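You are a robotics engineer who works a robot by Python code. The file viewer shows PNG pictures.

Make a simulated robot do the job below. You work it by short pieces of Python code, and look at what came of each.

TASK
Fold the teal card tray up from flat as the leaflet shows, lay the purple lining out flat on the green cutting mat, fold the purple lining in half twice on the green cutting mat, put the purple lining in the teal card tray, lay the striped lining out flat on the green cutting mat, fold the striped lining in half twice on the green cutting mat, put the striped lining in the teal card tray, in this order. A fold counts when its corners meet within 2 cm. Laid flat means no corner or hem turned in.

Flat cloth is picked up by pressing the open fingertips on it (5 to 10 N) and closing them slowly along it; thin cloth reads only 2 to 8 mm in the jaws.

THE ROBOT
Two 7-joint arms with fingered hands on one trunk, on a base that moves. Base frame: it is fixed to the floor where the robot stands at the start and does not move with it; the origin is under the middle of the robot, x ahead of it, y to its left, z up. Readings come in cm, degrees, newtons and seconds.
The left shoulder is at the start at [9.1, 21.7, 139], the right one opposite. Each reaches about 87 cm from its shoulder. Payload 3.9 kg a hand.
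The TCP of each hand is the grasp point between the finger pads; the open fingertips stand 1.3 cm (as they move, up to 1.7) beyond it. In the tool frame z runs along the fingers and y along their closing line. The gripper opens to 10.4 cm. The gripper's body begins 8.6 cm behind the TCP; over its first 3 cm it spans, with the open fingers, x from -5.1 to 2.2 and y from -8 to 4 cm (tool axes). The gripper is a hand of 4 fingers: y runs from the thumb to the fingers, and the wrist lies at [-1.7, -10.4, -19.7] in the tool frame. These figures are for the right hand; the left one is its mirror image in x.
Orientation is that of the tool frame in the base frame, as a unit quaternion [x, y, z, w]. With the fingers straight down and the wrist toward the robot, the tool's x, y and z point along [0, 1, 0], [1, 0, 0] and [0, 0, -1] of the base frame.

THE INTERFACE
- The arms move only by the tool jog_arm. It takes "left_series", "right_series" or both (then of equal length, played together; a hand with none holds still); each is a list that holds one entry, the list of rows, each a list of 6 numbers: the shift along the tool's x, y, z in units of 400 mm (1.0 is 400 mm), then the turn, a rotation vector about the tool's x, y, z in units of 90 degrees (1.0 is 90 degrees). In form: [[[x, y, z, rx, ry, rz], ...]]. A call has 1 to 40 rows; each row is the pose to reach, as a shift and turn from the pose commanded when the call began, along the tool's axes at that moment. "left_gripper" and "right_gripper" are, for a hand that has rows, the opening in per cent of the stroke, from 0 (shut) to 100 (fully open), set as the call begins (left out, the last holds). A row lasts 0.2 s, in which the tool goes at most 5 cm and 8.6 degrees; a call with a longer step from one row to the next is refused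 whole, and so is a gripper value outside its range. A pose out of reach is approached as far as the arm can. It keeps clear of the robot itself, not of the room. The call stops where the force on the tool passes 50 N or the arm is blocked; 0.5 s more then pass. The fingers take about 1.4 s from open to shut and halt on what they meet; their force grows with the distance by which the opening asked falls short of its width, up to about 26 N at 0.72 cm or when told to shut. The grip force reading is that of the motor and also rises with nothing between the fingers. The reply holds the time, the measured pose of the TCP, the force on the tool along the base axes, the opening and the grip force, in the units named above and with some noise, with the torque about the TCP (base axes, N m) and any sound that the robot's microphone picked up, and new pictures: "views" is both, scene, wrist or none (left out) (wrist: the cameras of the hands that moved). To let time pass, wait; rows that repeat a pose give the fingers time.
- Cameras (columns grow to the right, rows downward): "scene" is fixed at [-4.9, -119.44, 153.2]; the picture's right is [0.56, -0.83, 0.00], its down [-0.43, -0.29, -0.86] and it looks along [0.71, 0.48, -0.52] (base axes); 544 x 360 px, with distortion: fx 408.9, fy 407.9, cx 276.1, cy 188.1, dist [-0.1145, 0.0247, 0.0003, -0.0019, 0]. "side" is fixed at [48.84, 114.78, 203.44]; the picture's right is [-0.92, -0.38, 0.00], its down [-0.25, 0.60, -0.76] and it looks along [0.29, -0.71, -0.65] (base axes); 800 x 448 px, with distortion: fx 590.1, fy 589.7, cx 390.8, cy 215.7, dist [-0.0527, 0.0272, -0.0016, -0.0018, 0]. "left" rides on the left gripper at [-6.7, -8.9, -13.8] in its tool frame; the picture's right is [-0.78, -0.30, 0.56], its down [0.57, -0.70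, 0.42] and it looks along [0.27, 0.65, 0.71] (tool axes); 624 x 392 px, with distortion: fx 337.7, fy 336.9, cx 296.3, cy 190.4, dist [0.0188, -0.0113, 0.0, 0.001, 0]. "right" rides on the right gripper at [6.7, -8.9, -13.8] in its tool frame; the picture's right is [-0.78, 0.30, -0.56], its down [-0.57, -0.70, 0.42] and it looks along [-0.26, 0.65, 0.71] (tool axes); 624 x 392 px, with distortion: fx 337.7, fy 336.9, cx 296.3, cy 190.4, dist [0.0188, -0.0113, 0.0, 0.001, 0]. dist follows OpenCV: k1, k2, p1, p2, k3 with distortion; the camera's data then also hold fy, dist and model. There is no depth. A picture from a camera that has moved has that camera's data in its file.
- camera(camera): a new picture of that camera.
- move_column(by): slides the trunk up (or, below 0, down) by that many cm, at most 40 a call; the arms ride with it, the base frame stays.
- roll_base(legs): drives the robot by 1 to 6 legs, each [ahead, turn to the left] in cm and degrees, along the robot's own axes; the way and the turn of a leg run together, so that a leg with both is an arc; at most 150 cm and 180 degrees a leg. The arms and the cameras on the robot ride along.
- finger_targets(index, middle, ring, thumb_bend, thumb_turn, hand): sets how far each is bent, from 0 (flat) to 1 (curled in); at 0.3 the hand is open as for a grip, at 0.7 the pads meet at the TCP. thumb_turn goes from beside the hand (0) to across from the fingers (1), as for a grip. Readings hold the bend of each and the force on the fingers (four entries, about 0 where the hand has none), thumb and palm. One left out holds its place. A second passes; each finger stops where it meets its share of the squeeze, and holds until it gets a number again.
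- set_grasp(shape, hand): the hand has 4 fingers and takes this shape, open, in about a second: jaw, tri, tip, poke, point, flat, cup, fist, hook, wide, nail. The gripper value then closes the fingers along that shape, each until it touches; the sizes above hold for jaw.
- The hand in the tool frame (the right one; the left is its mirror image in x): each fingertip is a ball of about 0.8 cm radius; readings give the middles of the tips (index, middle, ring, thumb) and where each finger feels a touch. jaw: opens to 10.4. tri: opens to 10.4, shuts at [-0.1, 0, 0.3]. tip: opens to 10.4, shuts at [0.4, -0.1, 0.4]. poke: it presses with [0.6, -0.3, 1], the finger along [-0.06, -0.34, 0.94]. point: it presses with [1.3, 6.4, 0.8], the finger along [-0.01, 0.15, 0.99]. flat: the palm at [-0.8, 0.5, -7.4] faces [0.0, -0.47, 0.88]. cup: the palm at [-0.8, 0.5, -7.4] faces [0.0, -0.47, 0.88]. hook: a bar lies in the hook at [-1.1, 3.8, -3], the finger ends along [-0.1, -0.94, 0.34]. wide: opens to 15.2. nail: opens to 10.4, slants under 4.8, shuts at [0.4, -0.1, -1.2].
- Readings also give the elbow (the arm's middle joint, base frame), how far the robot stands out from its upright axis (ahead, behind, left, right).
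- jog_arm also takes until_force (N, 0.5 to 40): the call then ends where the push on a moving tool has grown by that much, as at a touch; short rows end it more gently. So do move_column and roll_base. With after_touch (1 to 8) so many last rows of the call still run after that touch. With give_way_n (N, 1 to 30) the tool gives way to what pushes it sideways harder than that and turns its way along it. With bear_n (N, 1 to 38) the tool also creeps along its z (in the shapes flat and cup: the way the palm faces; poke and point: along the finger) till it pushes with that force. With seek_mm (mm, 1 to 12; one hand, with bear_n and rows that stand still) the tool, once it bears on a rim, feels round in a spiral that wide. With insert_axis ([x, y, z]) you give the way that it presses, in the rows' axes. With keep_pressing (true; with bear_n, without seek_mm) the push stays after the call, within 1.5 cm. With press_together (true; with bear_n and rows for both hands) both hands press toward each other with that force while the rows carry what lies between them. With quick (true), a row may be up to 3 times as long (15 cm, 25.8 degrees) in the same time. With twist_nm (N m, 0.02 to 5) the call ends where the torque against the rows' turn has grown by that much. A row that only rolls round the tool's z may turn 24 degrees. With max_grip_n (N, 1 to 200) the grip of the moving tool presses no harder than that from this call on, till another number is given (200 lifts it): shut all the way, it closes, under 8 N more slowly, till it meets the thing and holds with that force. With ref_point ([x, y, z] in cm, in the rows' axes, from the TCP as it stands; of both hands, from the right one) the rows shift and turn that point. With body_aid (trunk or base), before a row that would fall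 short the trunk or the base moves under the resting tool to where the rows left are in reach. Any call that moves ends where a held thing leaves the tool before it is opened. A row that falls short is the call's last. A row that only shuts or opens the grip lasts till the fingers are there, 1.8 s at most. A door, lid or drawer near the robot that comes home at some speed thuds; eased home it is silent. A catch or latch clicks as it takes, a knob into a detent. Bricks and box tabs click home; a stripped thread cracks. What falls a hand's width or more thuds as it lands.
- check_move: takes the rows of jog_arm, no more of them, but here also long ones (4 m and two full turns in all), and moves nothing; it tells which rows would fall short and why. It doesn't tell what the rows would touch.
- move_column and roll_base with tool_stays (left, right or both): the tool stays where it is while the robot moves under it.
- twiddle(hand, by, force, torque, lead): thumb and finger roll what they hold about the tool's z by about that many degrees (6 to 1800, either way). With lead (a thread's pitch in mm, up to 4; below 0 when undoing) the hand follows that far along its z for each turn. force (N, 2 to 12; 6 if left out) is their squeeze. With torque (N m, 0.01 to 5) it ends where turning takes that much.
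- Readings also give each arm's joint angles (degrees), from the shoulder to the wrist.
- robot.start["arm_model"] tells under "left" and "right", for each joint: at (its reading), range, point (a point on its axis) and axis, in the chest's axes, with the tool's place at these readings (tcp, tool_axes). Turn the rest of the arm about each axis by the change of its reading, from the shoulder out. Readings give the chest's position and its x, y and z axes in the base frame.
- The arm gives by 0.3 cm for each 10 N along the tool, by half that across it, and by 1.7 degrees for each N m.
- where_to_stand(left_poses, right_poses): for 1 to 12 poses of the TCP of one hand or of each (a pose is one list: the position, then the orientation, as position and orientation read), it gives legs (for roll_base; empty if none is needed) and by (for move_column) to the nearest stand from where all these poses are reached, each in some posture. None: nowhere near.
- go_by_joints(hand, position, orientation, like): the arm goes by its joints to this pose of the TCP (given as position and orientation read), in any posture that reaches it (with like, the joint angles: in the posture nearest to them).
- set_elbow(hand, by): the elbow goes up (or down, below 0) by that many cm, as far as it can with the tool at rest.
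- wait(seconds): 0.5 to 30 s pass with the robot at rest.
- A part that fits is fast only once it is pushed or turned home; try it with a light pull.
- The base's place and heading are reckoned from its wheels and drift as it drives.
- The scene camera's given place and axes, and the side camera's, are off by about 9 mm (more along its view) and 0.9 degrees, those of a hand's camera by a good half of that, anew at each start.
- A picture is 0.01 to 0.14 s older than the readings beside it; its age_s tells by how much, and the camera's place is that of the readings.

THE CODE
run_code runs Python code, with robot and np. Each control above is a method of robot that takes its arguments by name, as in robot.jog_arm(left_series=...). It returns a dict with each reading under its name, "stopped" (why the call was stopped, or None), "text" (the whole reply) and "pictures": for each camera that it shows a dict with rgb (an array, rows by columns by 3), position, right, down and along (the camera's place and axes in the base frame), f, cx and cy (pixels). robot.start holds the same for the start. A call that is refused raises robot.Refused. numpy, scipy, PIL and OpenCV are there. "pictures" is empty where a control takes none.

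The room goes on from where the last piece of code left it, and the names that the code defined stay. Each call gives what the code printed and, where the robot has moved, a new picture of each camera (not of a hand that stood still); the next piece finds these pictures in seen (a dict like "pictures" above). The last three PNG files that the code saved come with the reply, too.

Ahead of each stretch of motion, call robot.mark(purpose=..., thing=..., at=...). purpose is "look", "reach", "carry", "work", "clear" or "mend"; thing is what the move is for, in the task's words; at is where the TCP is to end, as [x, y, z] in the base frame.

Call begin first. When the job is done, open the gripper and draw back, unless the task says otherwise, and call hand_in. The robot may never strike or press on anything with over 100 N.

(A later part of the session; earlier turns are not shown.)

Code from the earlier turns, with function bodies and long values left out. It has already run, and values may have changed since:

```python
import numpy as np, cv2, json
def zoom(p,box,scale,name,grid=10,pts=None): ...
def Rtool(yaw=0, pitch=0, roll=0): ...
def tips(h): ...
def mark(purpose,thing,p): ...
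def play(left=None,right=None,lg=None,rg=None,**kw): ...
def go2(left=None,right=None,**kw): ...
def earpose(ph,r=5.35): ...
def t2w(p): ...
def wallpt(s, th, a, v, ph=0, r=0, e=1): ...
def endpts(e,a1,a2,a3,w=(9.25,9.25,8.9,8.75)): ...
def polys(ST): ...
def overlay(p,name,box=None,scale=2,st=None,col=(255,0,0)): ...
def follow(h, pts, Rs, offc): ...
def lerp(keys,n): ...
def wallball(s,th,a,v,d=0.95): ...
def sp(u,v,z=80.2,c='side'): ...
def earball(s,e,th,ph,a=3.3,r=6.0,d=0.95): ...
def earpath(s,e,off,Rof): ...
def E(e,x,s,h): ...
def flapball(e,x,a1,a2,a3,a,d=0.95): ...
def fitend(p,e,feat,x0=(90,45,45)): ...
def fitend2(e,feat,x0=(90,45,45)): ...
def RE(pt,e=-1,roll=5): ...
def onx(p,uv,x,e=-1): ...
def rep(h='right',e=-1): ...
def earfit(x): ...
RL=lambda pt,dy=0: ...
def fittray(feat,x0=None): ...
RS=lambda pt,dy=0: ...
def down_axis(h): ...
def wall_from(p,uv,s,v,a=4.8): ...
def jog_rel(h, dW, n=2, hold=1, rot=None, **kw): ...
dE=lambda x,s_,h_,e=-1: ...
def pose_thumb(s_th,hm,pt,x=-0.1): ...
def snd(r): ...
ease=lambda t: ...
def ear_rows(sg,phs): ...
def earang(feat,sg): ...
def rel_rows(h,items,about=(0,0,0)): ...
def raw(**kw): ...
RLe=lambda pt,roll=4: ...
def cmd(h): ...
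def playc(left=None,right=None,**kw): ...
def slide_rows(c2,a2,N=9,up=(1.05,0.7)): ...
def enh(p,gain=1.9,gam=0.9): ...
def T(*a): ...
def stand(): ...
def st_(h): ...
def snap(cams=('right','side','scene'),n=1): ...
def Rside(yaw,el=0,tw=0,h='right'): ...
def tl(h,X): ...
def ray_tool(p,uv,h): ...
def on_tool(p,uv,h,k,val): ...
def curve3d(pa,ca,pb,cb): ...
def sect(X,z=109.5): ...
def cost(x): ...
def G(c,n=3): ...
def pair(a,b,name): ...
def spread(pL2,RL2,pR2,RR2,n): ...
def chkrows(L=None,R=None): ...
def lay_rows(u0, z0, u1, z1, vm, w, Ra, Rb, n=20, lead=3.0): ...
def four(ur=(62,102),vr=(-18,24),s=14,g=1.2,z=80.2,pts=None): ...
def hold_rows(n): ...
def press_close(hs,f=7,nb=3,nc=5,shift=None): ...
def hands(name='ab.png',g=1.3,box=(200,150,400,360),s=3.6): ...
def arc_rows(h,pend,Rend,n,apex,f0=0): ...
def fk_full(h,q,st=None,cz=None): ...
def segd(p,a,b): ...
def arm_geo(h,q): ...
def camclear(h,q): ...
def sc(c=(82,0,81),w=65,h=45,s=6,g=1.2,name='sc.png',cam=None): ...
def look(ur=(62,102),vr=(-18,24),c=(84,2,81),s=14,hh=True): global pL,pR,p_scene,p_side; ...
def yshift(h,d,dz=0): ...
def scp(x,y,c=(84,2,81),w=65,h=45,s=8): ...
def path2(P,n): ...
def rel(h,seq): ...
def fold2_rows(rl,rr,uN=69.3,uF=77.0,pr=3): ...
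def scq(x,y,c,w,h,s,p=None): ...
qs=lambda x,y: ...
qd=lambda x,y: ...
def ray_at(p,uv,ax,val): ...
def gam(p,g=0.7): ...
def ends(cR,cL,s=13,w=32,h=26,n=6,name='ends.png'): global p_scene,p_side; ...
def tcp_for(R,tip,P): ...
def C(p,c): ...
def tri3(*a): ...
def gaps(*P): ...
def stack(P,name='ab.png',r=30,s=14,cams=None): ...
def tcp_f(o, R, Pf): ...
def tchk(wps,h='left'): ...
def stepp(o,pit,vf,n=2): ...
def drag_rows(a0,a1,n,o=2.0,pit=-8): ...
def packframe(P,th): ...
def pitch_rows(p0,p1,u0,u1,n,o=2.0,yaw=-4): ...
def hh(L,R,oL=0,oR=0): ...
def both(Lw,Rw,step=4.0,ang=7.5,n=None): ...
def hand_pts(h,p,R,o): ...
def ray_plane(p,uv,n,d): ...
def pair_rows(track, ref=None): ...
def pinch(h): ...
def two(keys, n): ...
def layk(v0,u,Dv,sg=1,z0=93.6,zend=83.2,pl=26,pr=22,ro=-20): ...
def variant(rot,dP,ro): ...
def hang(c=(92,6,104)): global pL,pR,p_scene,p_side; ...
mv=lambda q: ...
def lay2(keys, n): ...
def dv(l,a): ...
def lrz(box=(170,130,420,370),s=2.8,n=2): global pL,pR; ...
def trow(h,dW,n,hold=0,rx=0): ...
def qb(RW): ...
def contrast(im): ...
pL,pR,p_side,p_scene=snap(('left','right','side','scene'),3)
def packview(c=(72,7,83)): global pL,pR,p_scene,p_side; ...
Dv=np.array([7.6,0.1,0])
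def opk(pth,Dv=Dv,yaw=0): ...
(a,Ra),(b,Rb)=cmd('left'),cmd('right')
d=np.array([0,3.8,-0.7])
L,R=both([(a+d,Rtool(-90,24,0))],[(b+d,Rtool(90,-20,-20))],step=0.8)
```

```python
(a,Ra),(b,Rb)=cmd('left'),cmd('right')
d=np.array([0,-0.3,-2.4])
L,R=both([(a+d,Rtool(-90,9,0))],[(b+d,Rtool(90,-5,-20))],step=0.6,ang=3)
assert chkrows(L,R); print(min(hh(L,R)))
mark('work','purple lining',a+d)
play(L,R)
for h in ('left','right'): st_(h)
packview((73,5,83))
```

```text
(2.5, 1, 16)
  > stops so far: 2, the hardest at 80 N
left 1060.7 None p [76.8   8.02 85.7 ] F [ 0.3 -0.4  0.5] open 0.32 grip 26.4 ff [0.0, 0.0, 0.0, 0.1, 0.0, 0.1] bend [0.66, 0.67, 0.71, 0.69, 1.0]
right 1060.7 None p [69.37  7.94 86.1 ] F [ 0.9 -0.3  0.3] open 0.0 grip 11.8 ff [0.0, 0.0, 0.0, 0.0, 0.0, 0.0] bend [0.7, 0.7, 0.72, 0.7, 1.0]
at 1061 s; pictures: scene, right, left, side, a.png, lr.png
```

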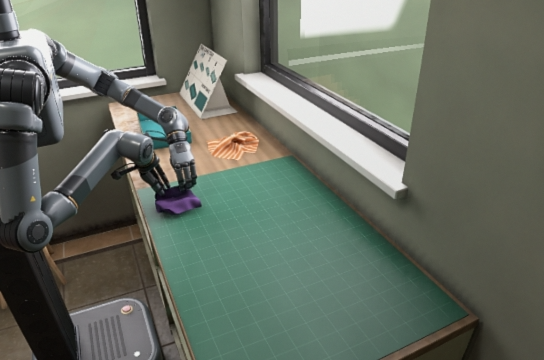

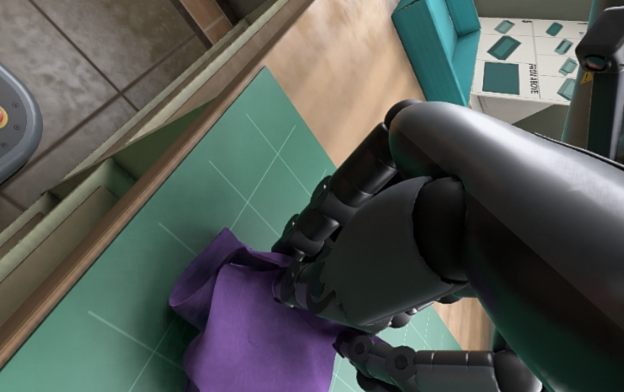

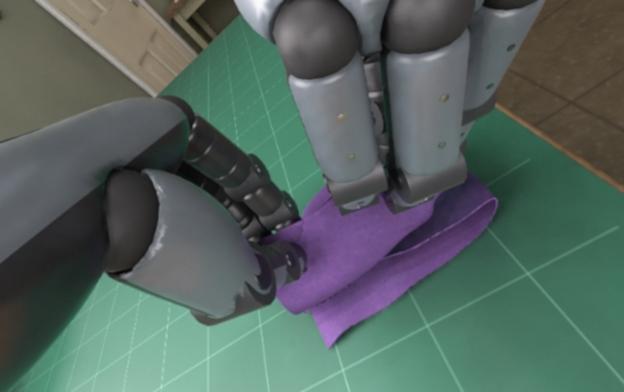

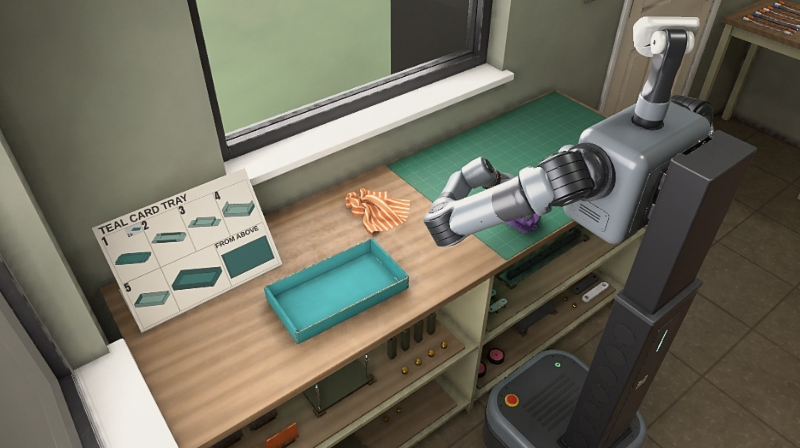

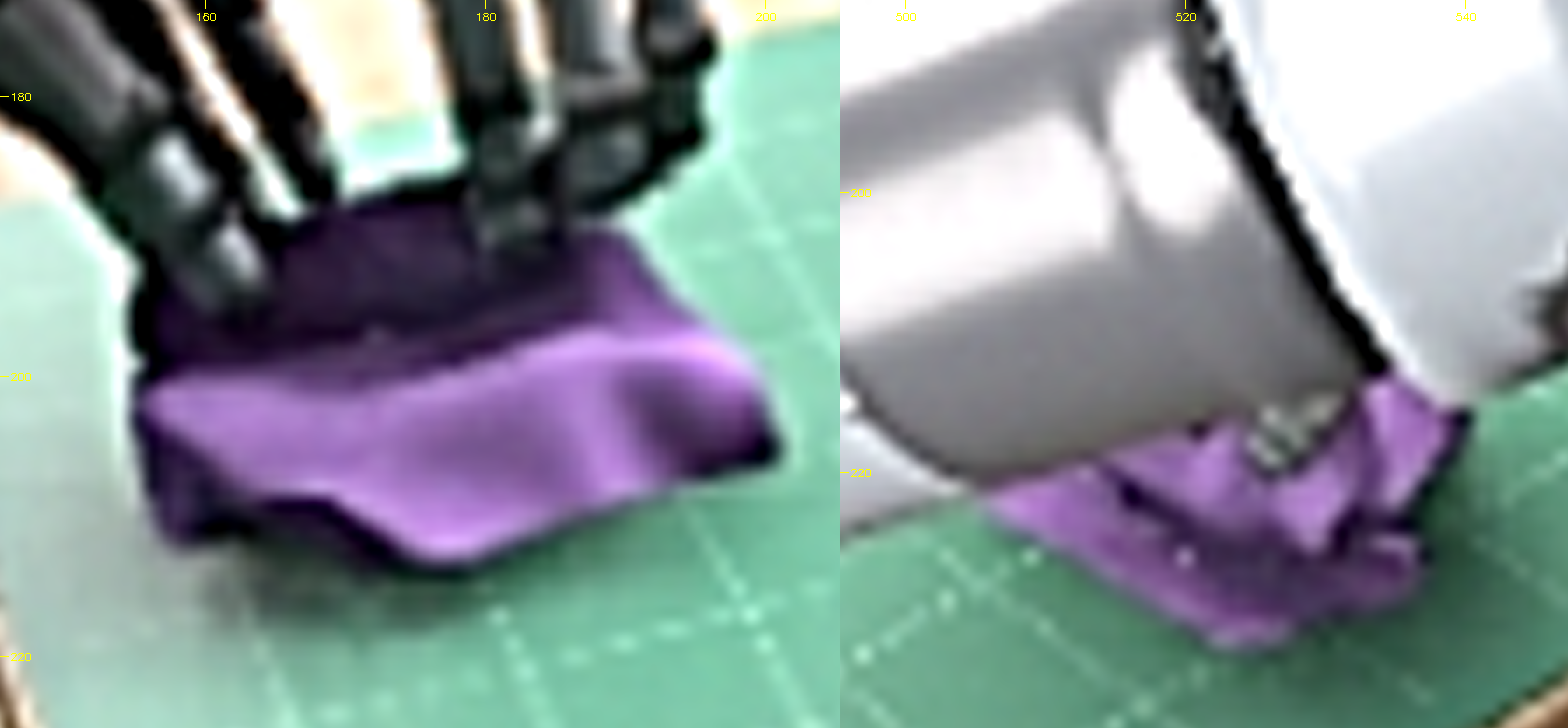

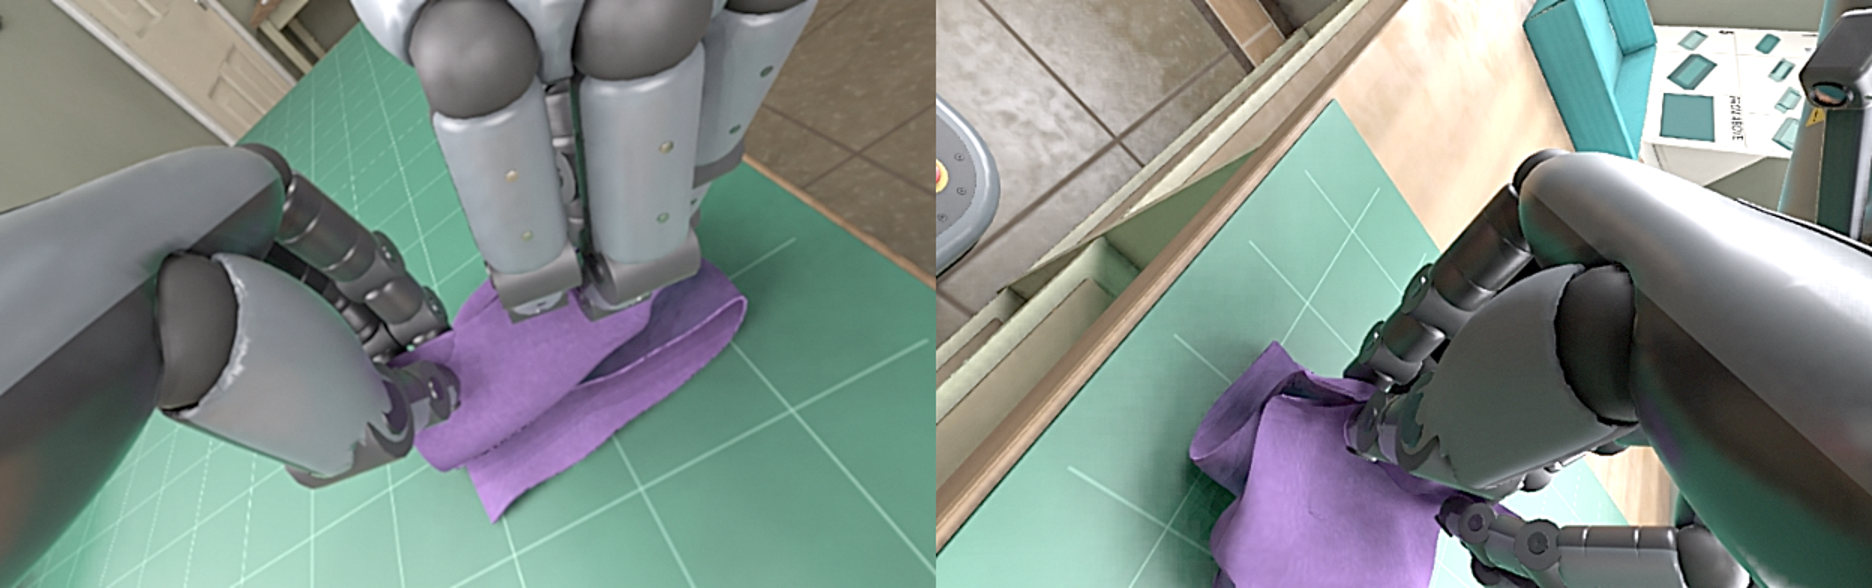

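```python
(a,Ra),(b,Rb)=cmd('left'),cmd('right')
Dv2=a-b;print(Dv2)
keys=opk([(72.5,6.5,90.5,22),(71.8,3.5,95.2,40),(71.6,3.2,94.4,42),(71.4,5.2,92.7,42),(71.2,7.8,91.5,38)],Dv=Dv2)
L,R=lay2(keys,26)
assert chkrows(L,R); print(min(hh(L,R)))
mark('work','purple lining',L[-1][0])
play(L,R)
for h in ('left','right'): st_(h)
packview((71,5,85))
```

```text
[ 7.43305899  0.07832027 -0.4       ]
(2.3, 1, 16)
  > stops so far: 2, the hardest at 80 N
left 1066.4 None p [74.74  7.84 91.35] F [-0.4  0.1  0.2] open 0.32 grip 25.9 ff [0.0, 0.0, 0.1, 0.0, 0.1, 0.0] bend [0.66, 0.67, 0.71, 0.69, 1.0]
right 1066.4 None p [67.41  7.59 91.73] F [0.3 0.7 0.5] open 0.0 grip 11.1 ff [0.0, 0.0, 0.0, 0.1, 0.0, 0.0] bend [0.7, 0.7, 0.72, 0.7, 1.0]
at 1067 s; pictures: scene, right, left, side, a.png, lr.png
```

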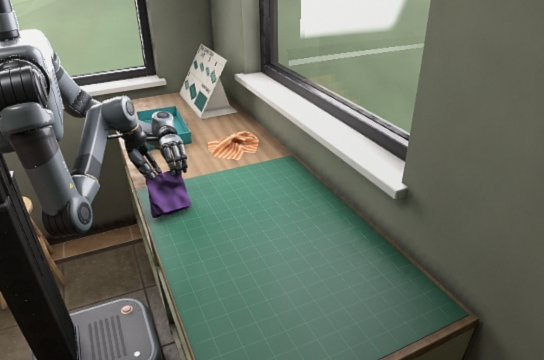

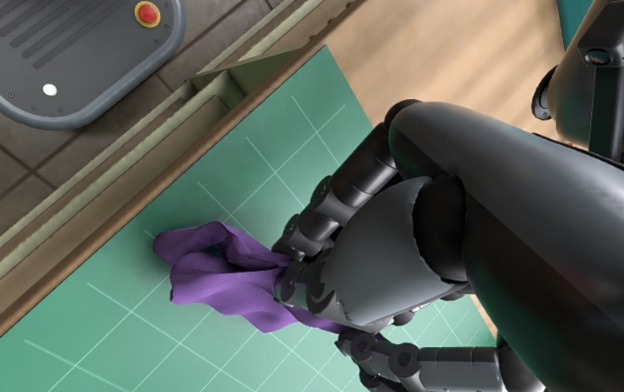

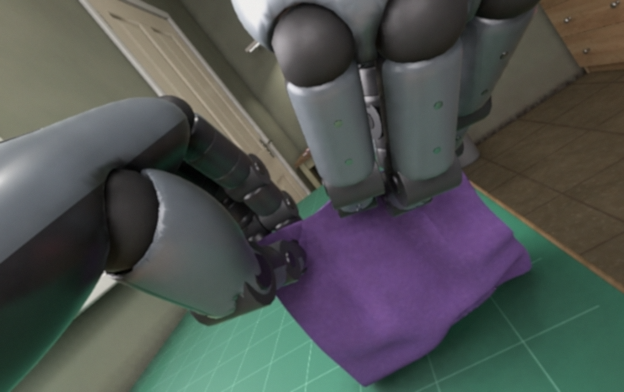

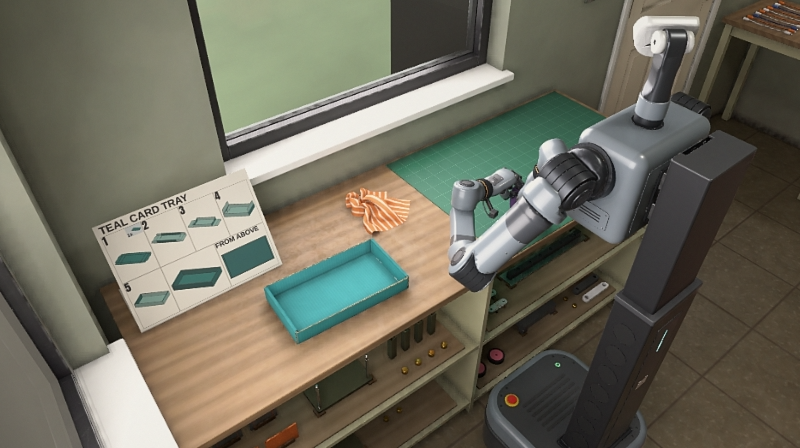

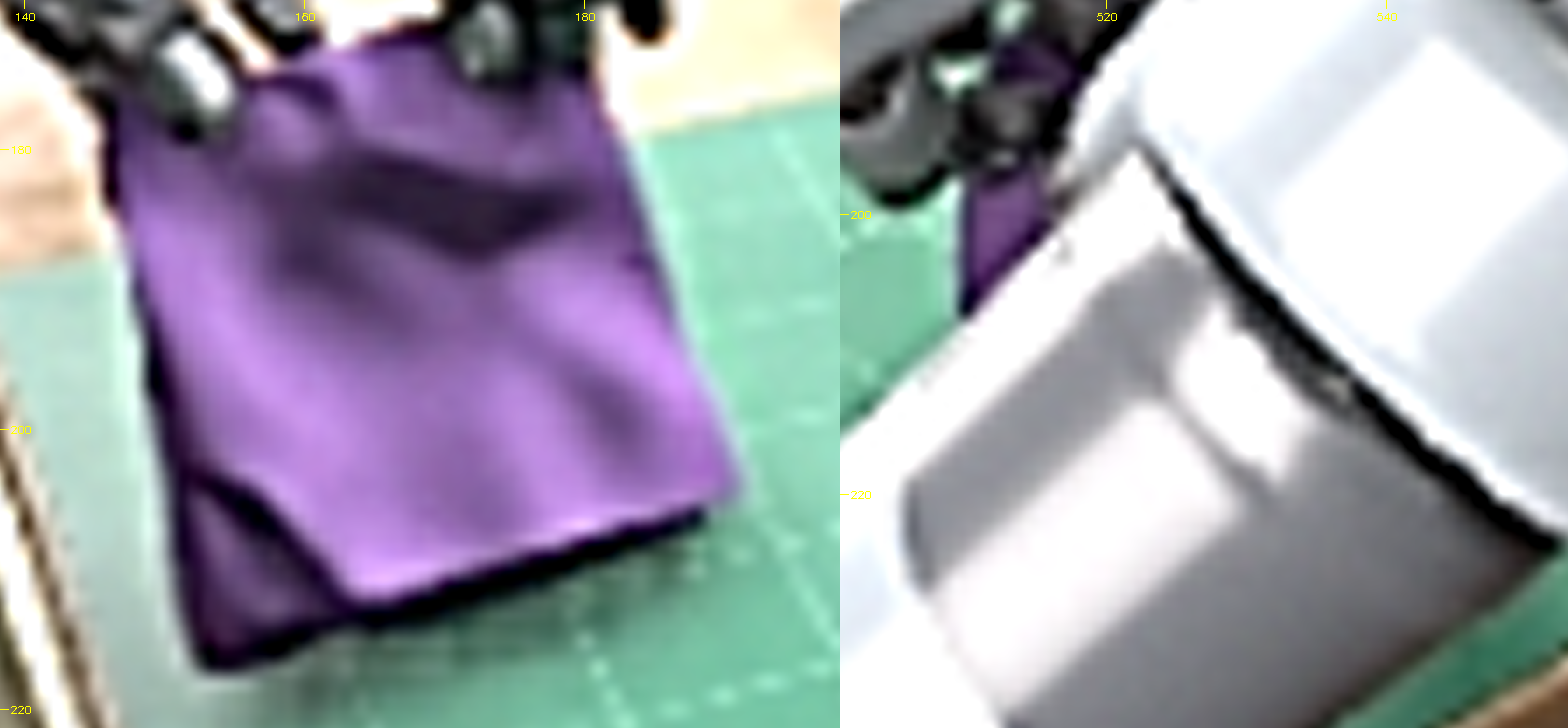

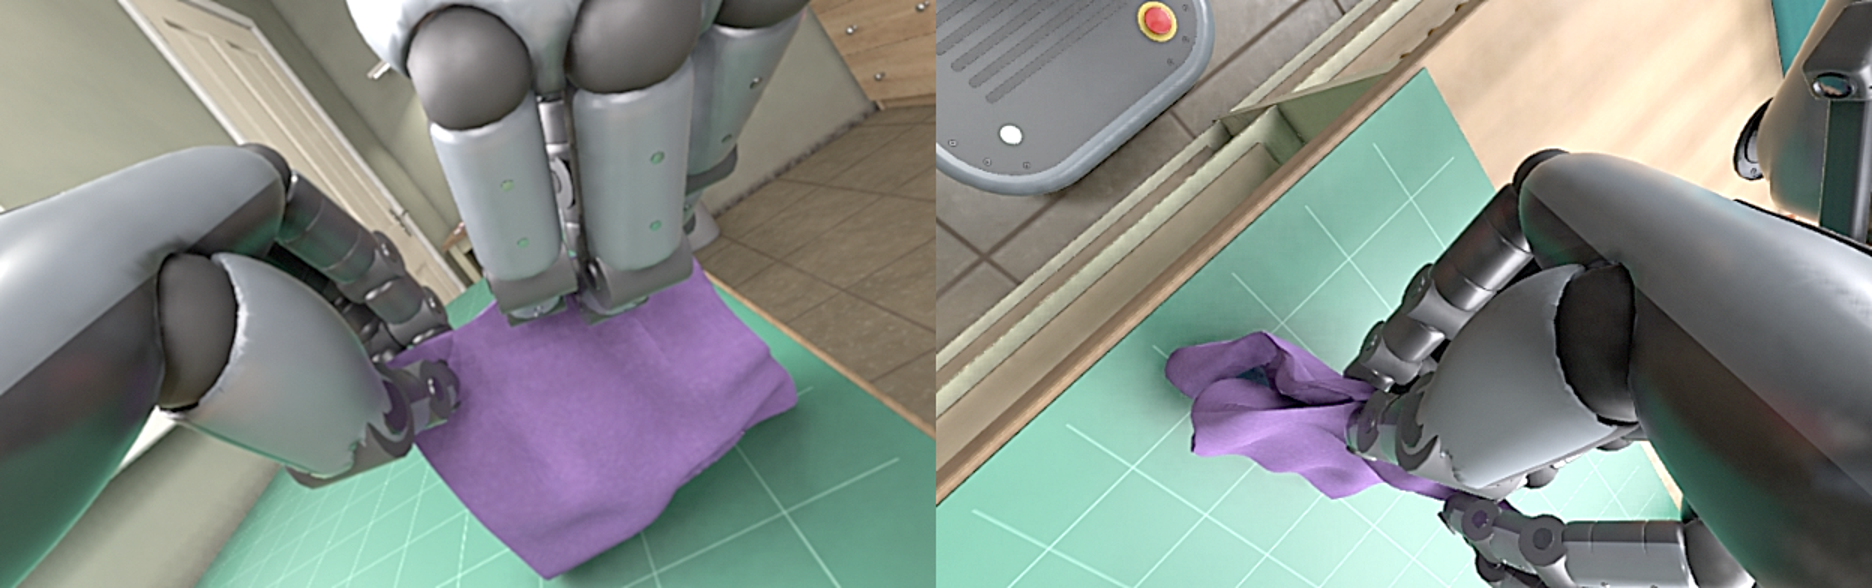

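```python
zoom(gam(enh(pR,1.3),.75),(130,190,370,360),5.5,'r.png',20)
zoom(gam(enh(pL,1.2),.8),(250,150,624,392),3.5,'l.png',20)
print('D',T((p_scene,(191,204.5)),(pR,(266,331))))
print('kink',T((p_scene,(163,211.5)),(pR,(171,299))))
print('near bottom',T((p_scene,(153,216.5)),(pR,(155,245))))
print('A',ray_at(pL,(366,385),2,80.4),ray_at(pL,(366,385),2,81.4), ray_at(p_scene,(188.5,206.5),2,80.3), ray_at(p_scene,(153,217),2,80.3),ray_at(p_scene,(175,211.3),2,80.3))
print('near',ray_at(pL,(529,268),2,80.4),ray_at(pL,(529,268),2,81.4))
```

```text
D (array([77.4,  1.9, 81.9]), array([[ 0.8, -1.2],
       [-4.5, -2.7]]))
kink (array([68.1, -0. , 83.1]), array([[ 0.7, -0.6],
       [-3.5, -2.2]]))
near bottom (array([65.2,  1.7, 81. ]), array([[ 0.9, -0.6],
       [-4. , -2.7]]))
A [77.7  4.8 80.4] [77.1  6.  81.4] [76.4  3.1 80.3] [64.9  2.3 80.3] [71.8  2.3 80.3]
near [65.2  2.3 80.4] [65.3  3.7 81.4]
at 1067 s; pictures: r.png, l.png
```

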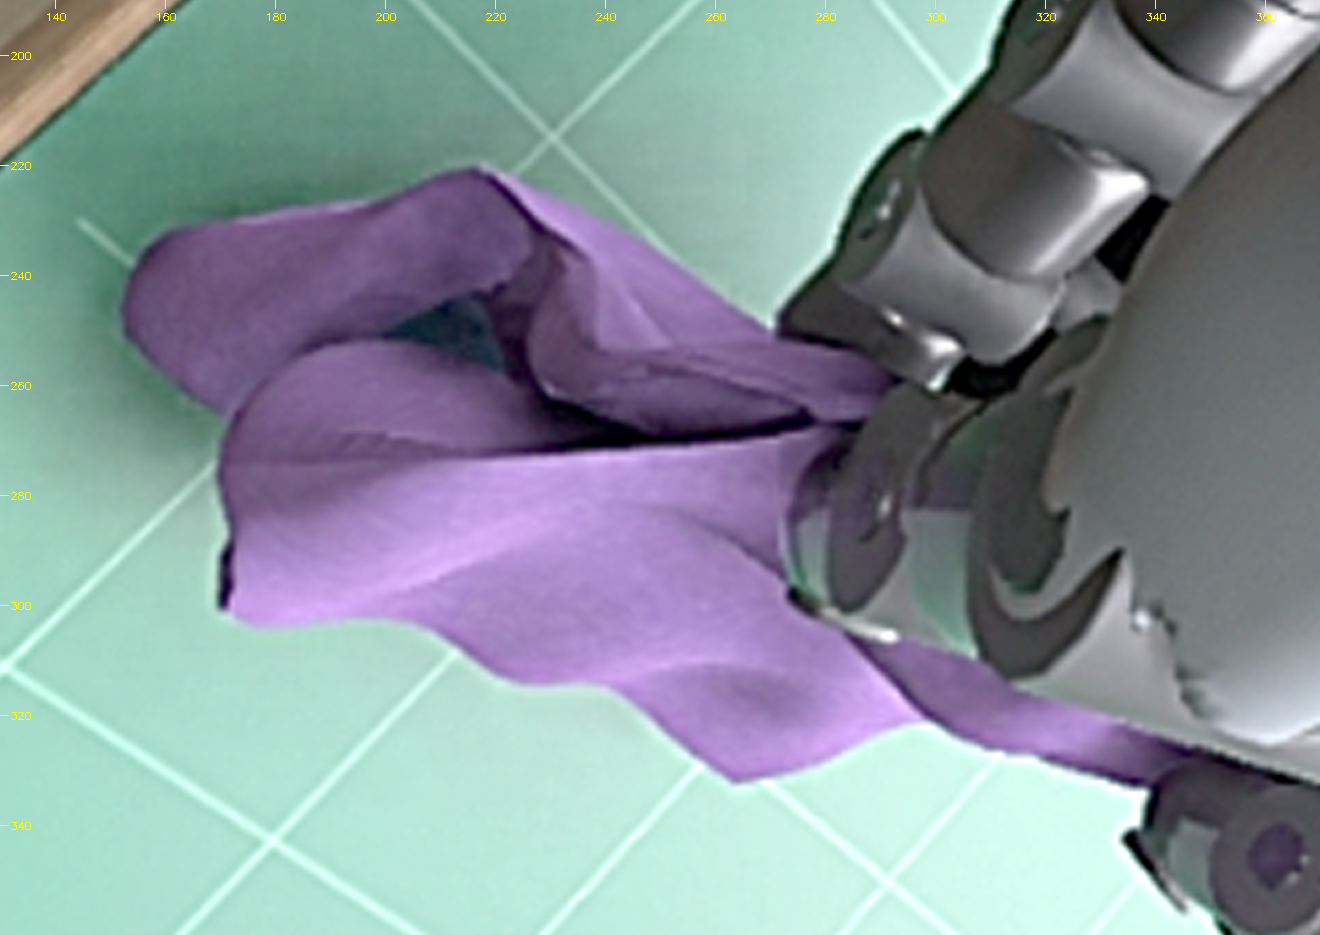

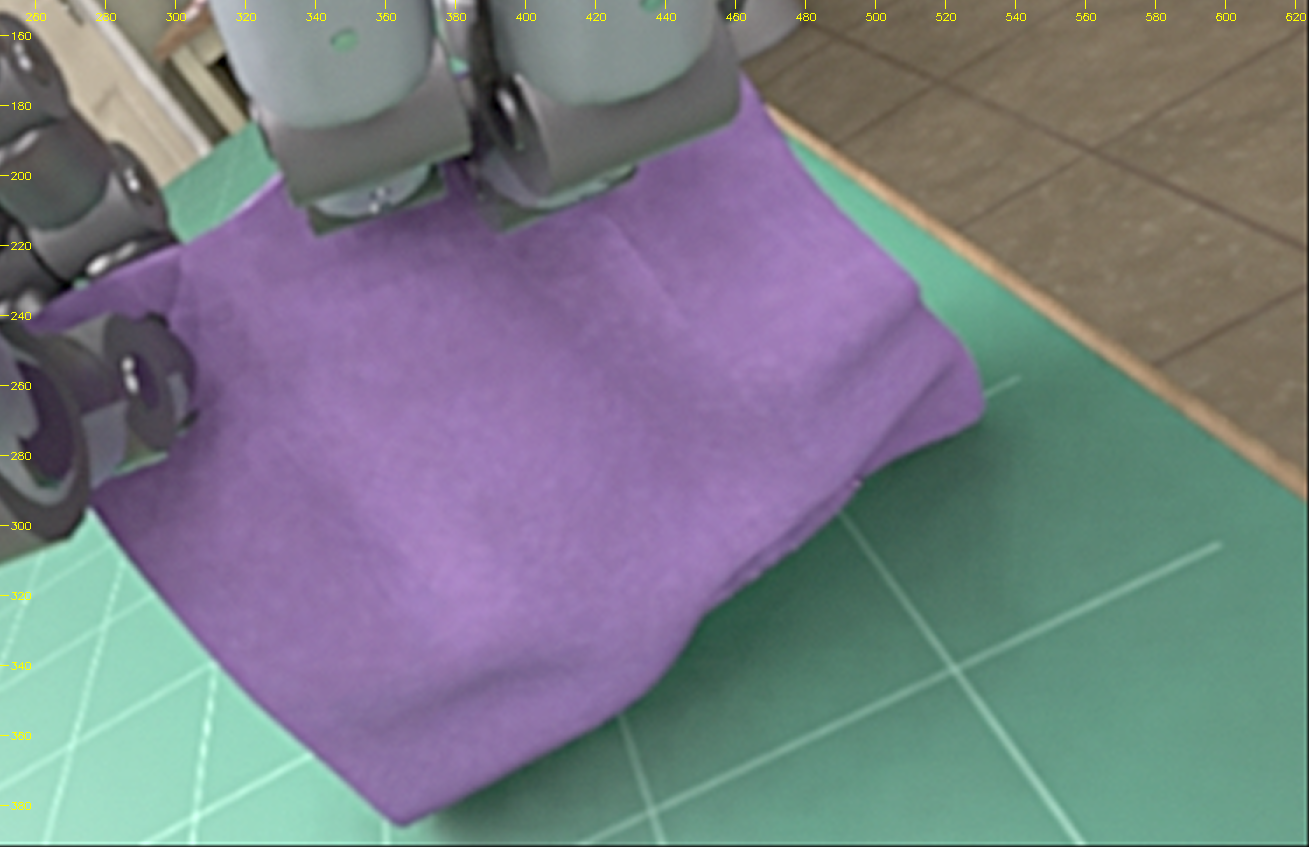

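```python
keys=opk([(71.1,9.2,90.0,36),(71.1,10.2,88.3,32),(71.1,11.1,86.5,26)],Dv=Dv2)
L,R=lay2(keys,9)
assert chkrows(L,R); print(min(hh(L,R)))
mark('work','purple lining',L[-1][0])
play(L,R)
for h in ('left','right'): st_(h)
packview((71,6,83))
```

```text
(2.2, 1, 16)
  > stops so far: 2, the hardest at 80 N
left 1068.9 None p [75.09 11.08 86.33] F [ 0.1 -0.1 -0.6] open 0.32 grip 25.7 ff [0.1, 0.0, 0.1, 0.1, 0.0, 0.0] bend [0.66, 0.67, 0.71, 0.69, 1.0]
right 1068.9 None p [67.47 11.13 86.48] F [-0.4  0.6  0.3] open 0.0 grip 11.7 ff [0.0, 0.0, 0.0, 0.1, 0.0, 0.1] bend [0.7, 0.7, 0.72, 0.7, 1.0]
at 1069 s; pictures: scene, right, left, side, a.png, lr.png
```

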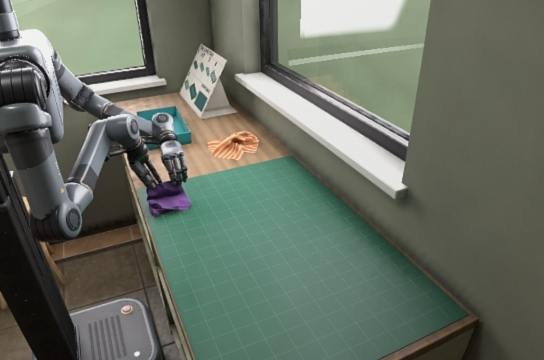

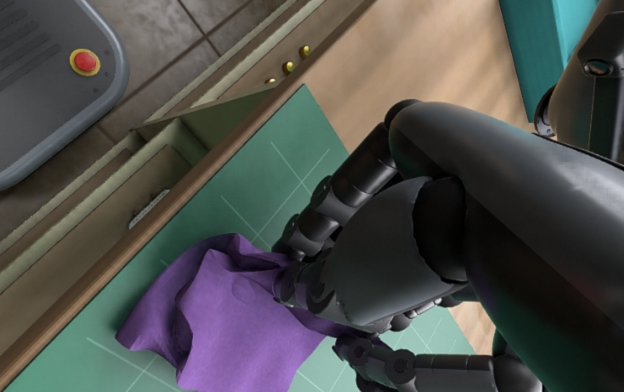

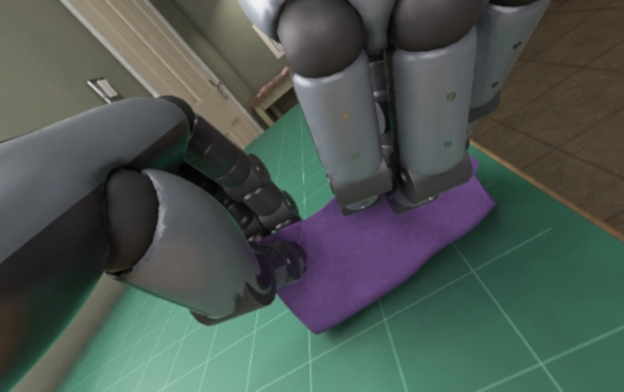

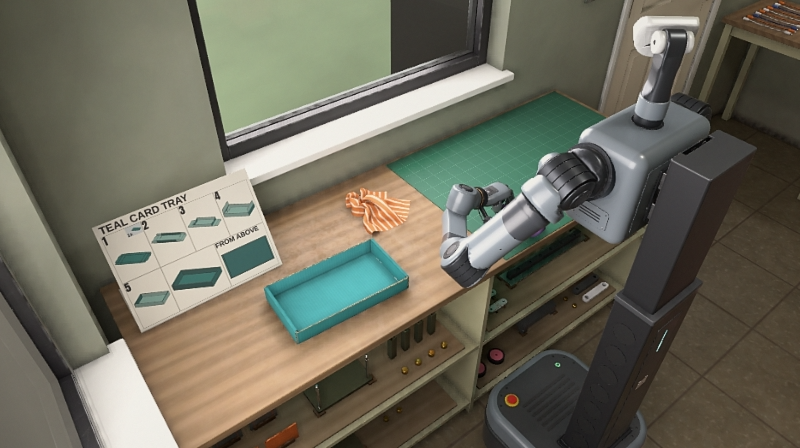

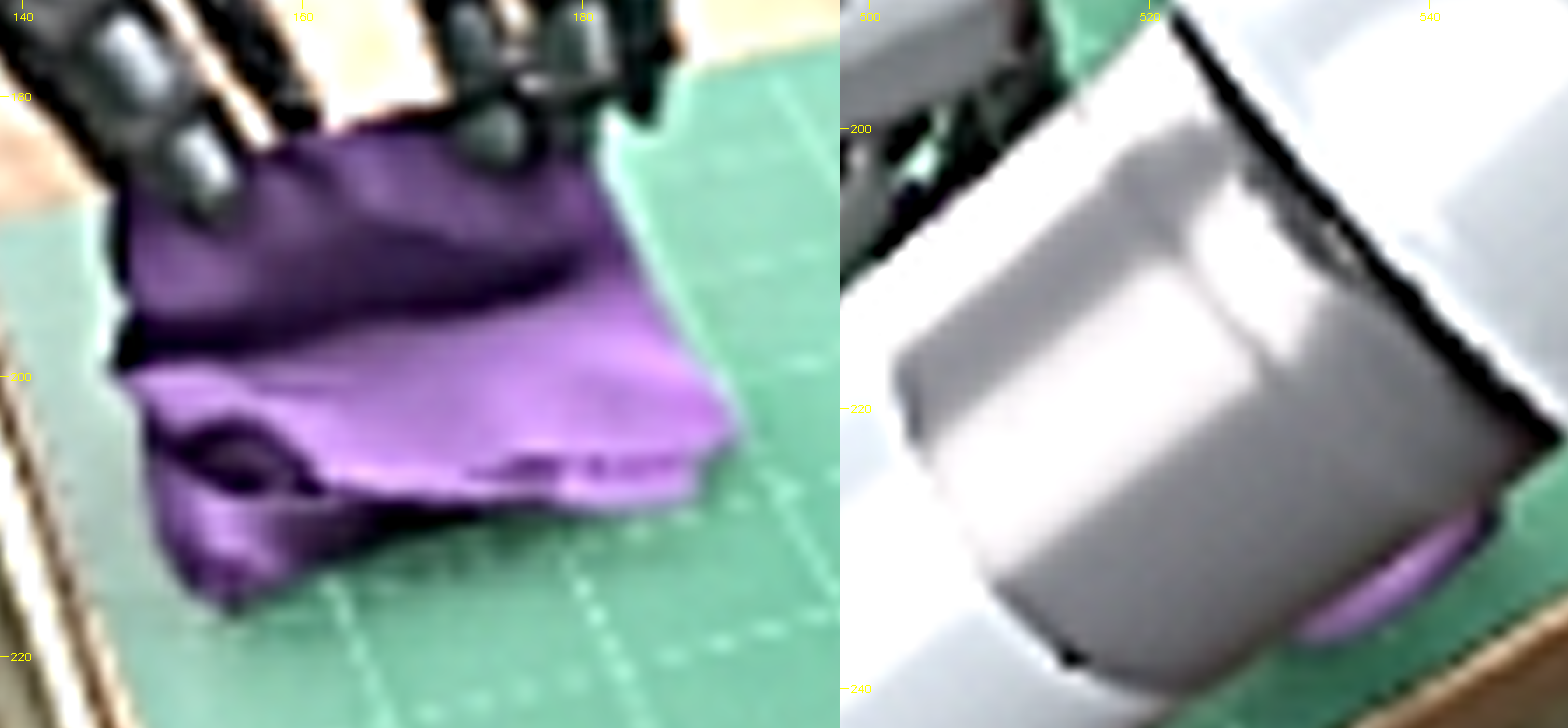

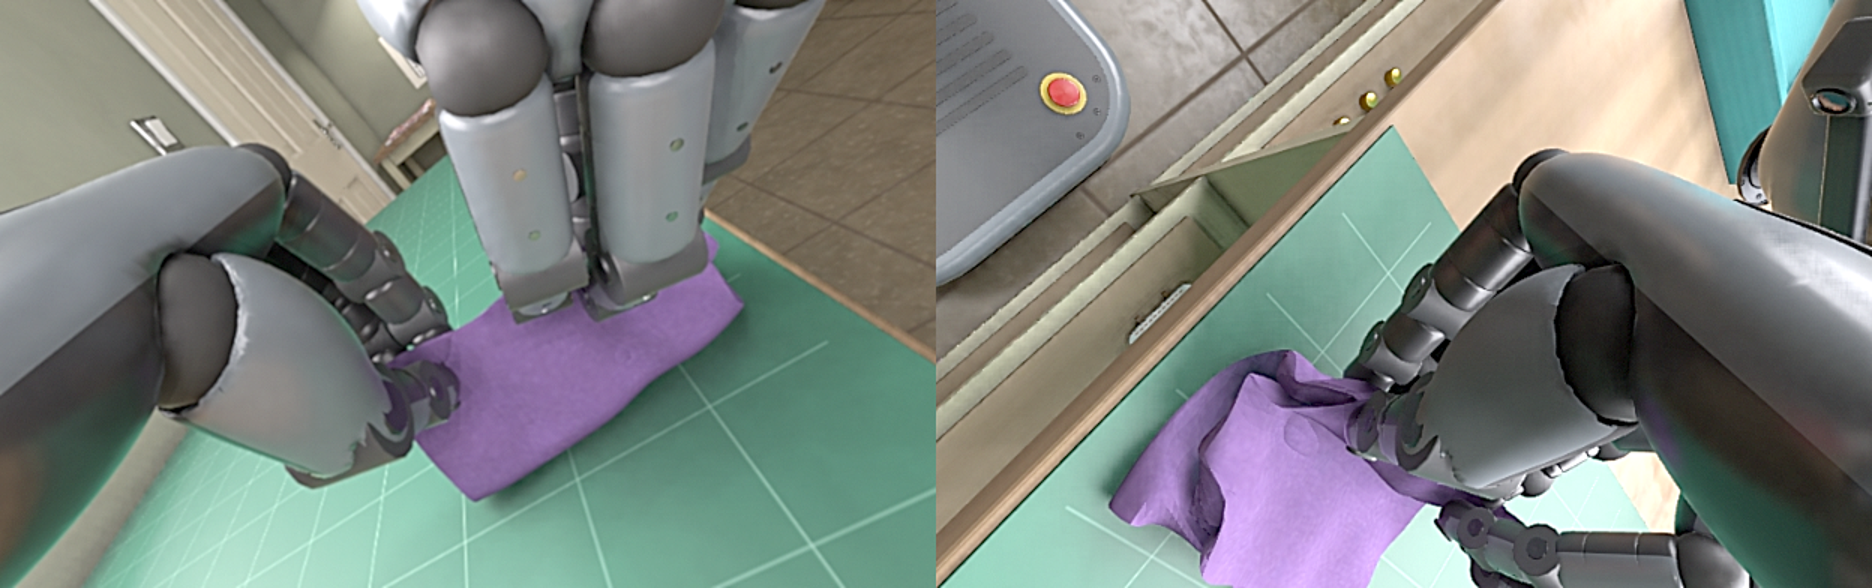

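```python
print('D',ray_at(p_scene,(191,204.5),2,81.0),'B',ray_at(p_scene,(188,208.3),2,80.3))
keys=opk([(71.1,11.9,84.8,22),(71.1,12.5,83.4,20)],Dv=Dv2)
L,R=lay2(keys,6)
assert chkrows(L,R); print(min(hh(L,R)))
mark('work','purple lining',L[-1][0])
play(L,R)
for h in ('left','right'): st_(h)
packview((71,7,82))
```

```text
D [77.3  2.8 81. ] B [76.   2.1 80.3]
(2.4, 1, 16)
  > stops so far: 2, the hardest at 80 N
left 1070.5 None p [74.75 12.5  83.21] F [-0.3 -0.4  1.9] open 0.32 grip 26.0 ff [0.0, 0.1, 0.1, 0.0, 0.0, 0.1] bend [0.66, 0.67, 0.71, 0.69, 1.0]
right 1070.5 None p [67.4  12.54 83.84] F [0.5 1.5 0.2] open 0.0 grip 11.4 ff [0.0, 0.0, 0.1, 0.1, 0.1, 0.0] bend [0.7, 0.7, 0.72, 0.7, 1.0]
at 1071 s; pictures: scene, right, left, side, a.png, lr.png
```

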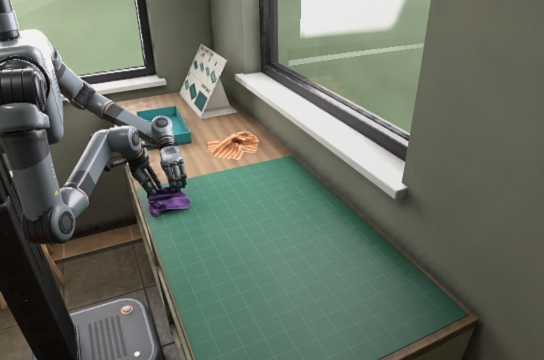

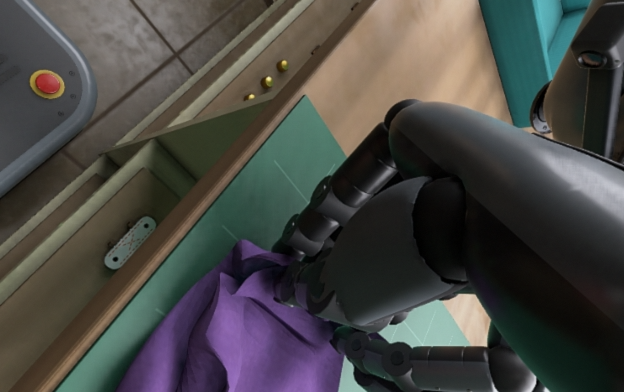

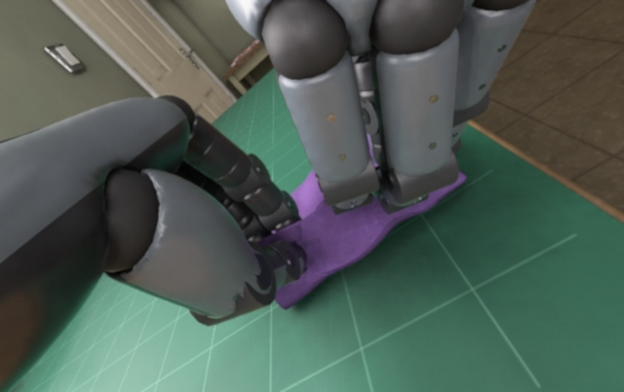

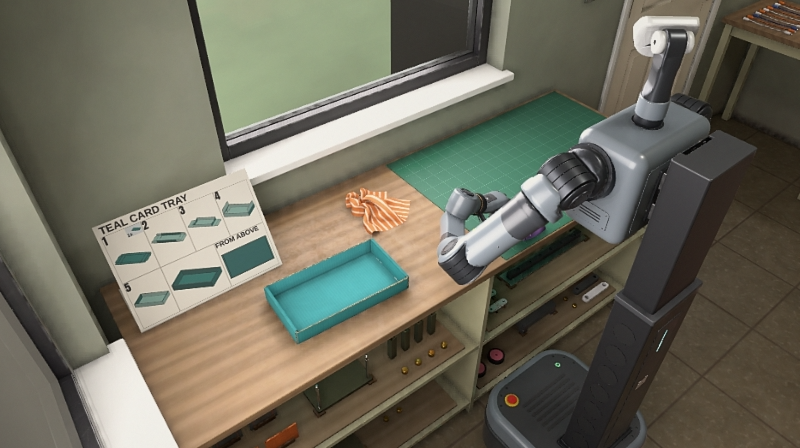

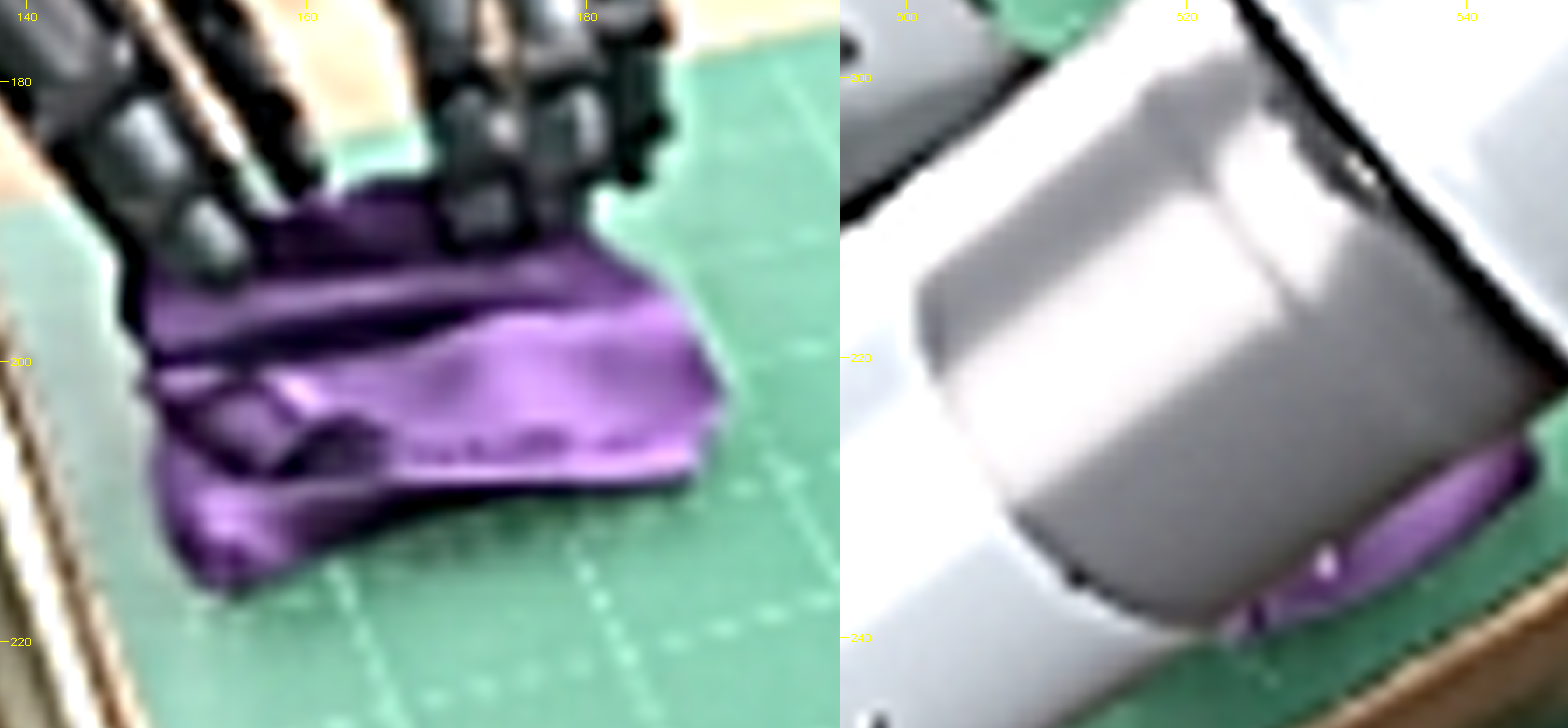

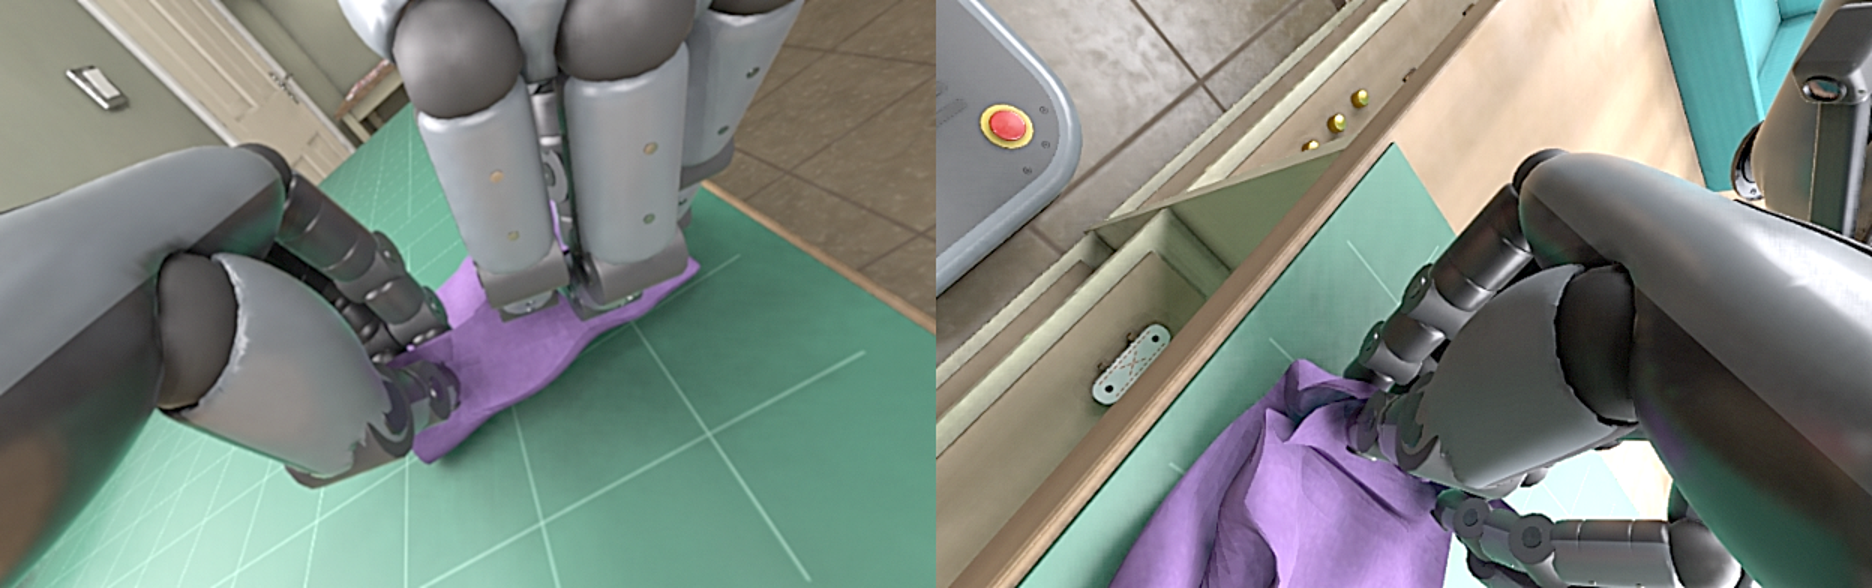

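```python
p_scene=G('scene',10)
zoom(gam(enh(p_scene,1.3),.8),(142,186,198,222),26,'s.png',5)
zoom(gam(enh(pR,1.3),.75),(100,220,370,392),5,'r.png',20)
for uv,z in [((189.7,202.7),81.2),((189.7,202.7),80.7),((187.8,208),80.3),((188,205.3),80.5),((166,207.5),80.7),((166,209.3),80.3),((155,216.5),80.3),((158,207.8),81.5),((165,205),82)]:
    print(uv,z,ray_at(p_scene,uv,2,z))
```

```text
(189.7, 202.7) 81.2 [77.1  3.7 81.2]
(189.7, 202.7) 80.7 [77.3  4.5 80.7]
(187.8, 208) 80.3 [76.   2.3 80.3]
(188, 205.3) 80.5 [76.4  3.5 80.5]
(166, 207.5) 80.7 [69.7  5.1 80.7]
(166, 209.3) 80.3 [69.5  4.7 80.3]
(155, 216.5) 80.3 [65.5  2.3 80.3]
(158, 207.8) 81.5 [67.2  4.8 81.5]
(165, 205) 82 [69.4  4.7 82. ]
at 1071 s; pictures: s.png, r.png
```

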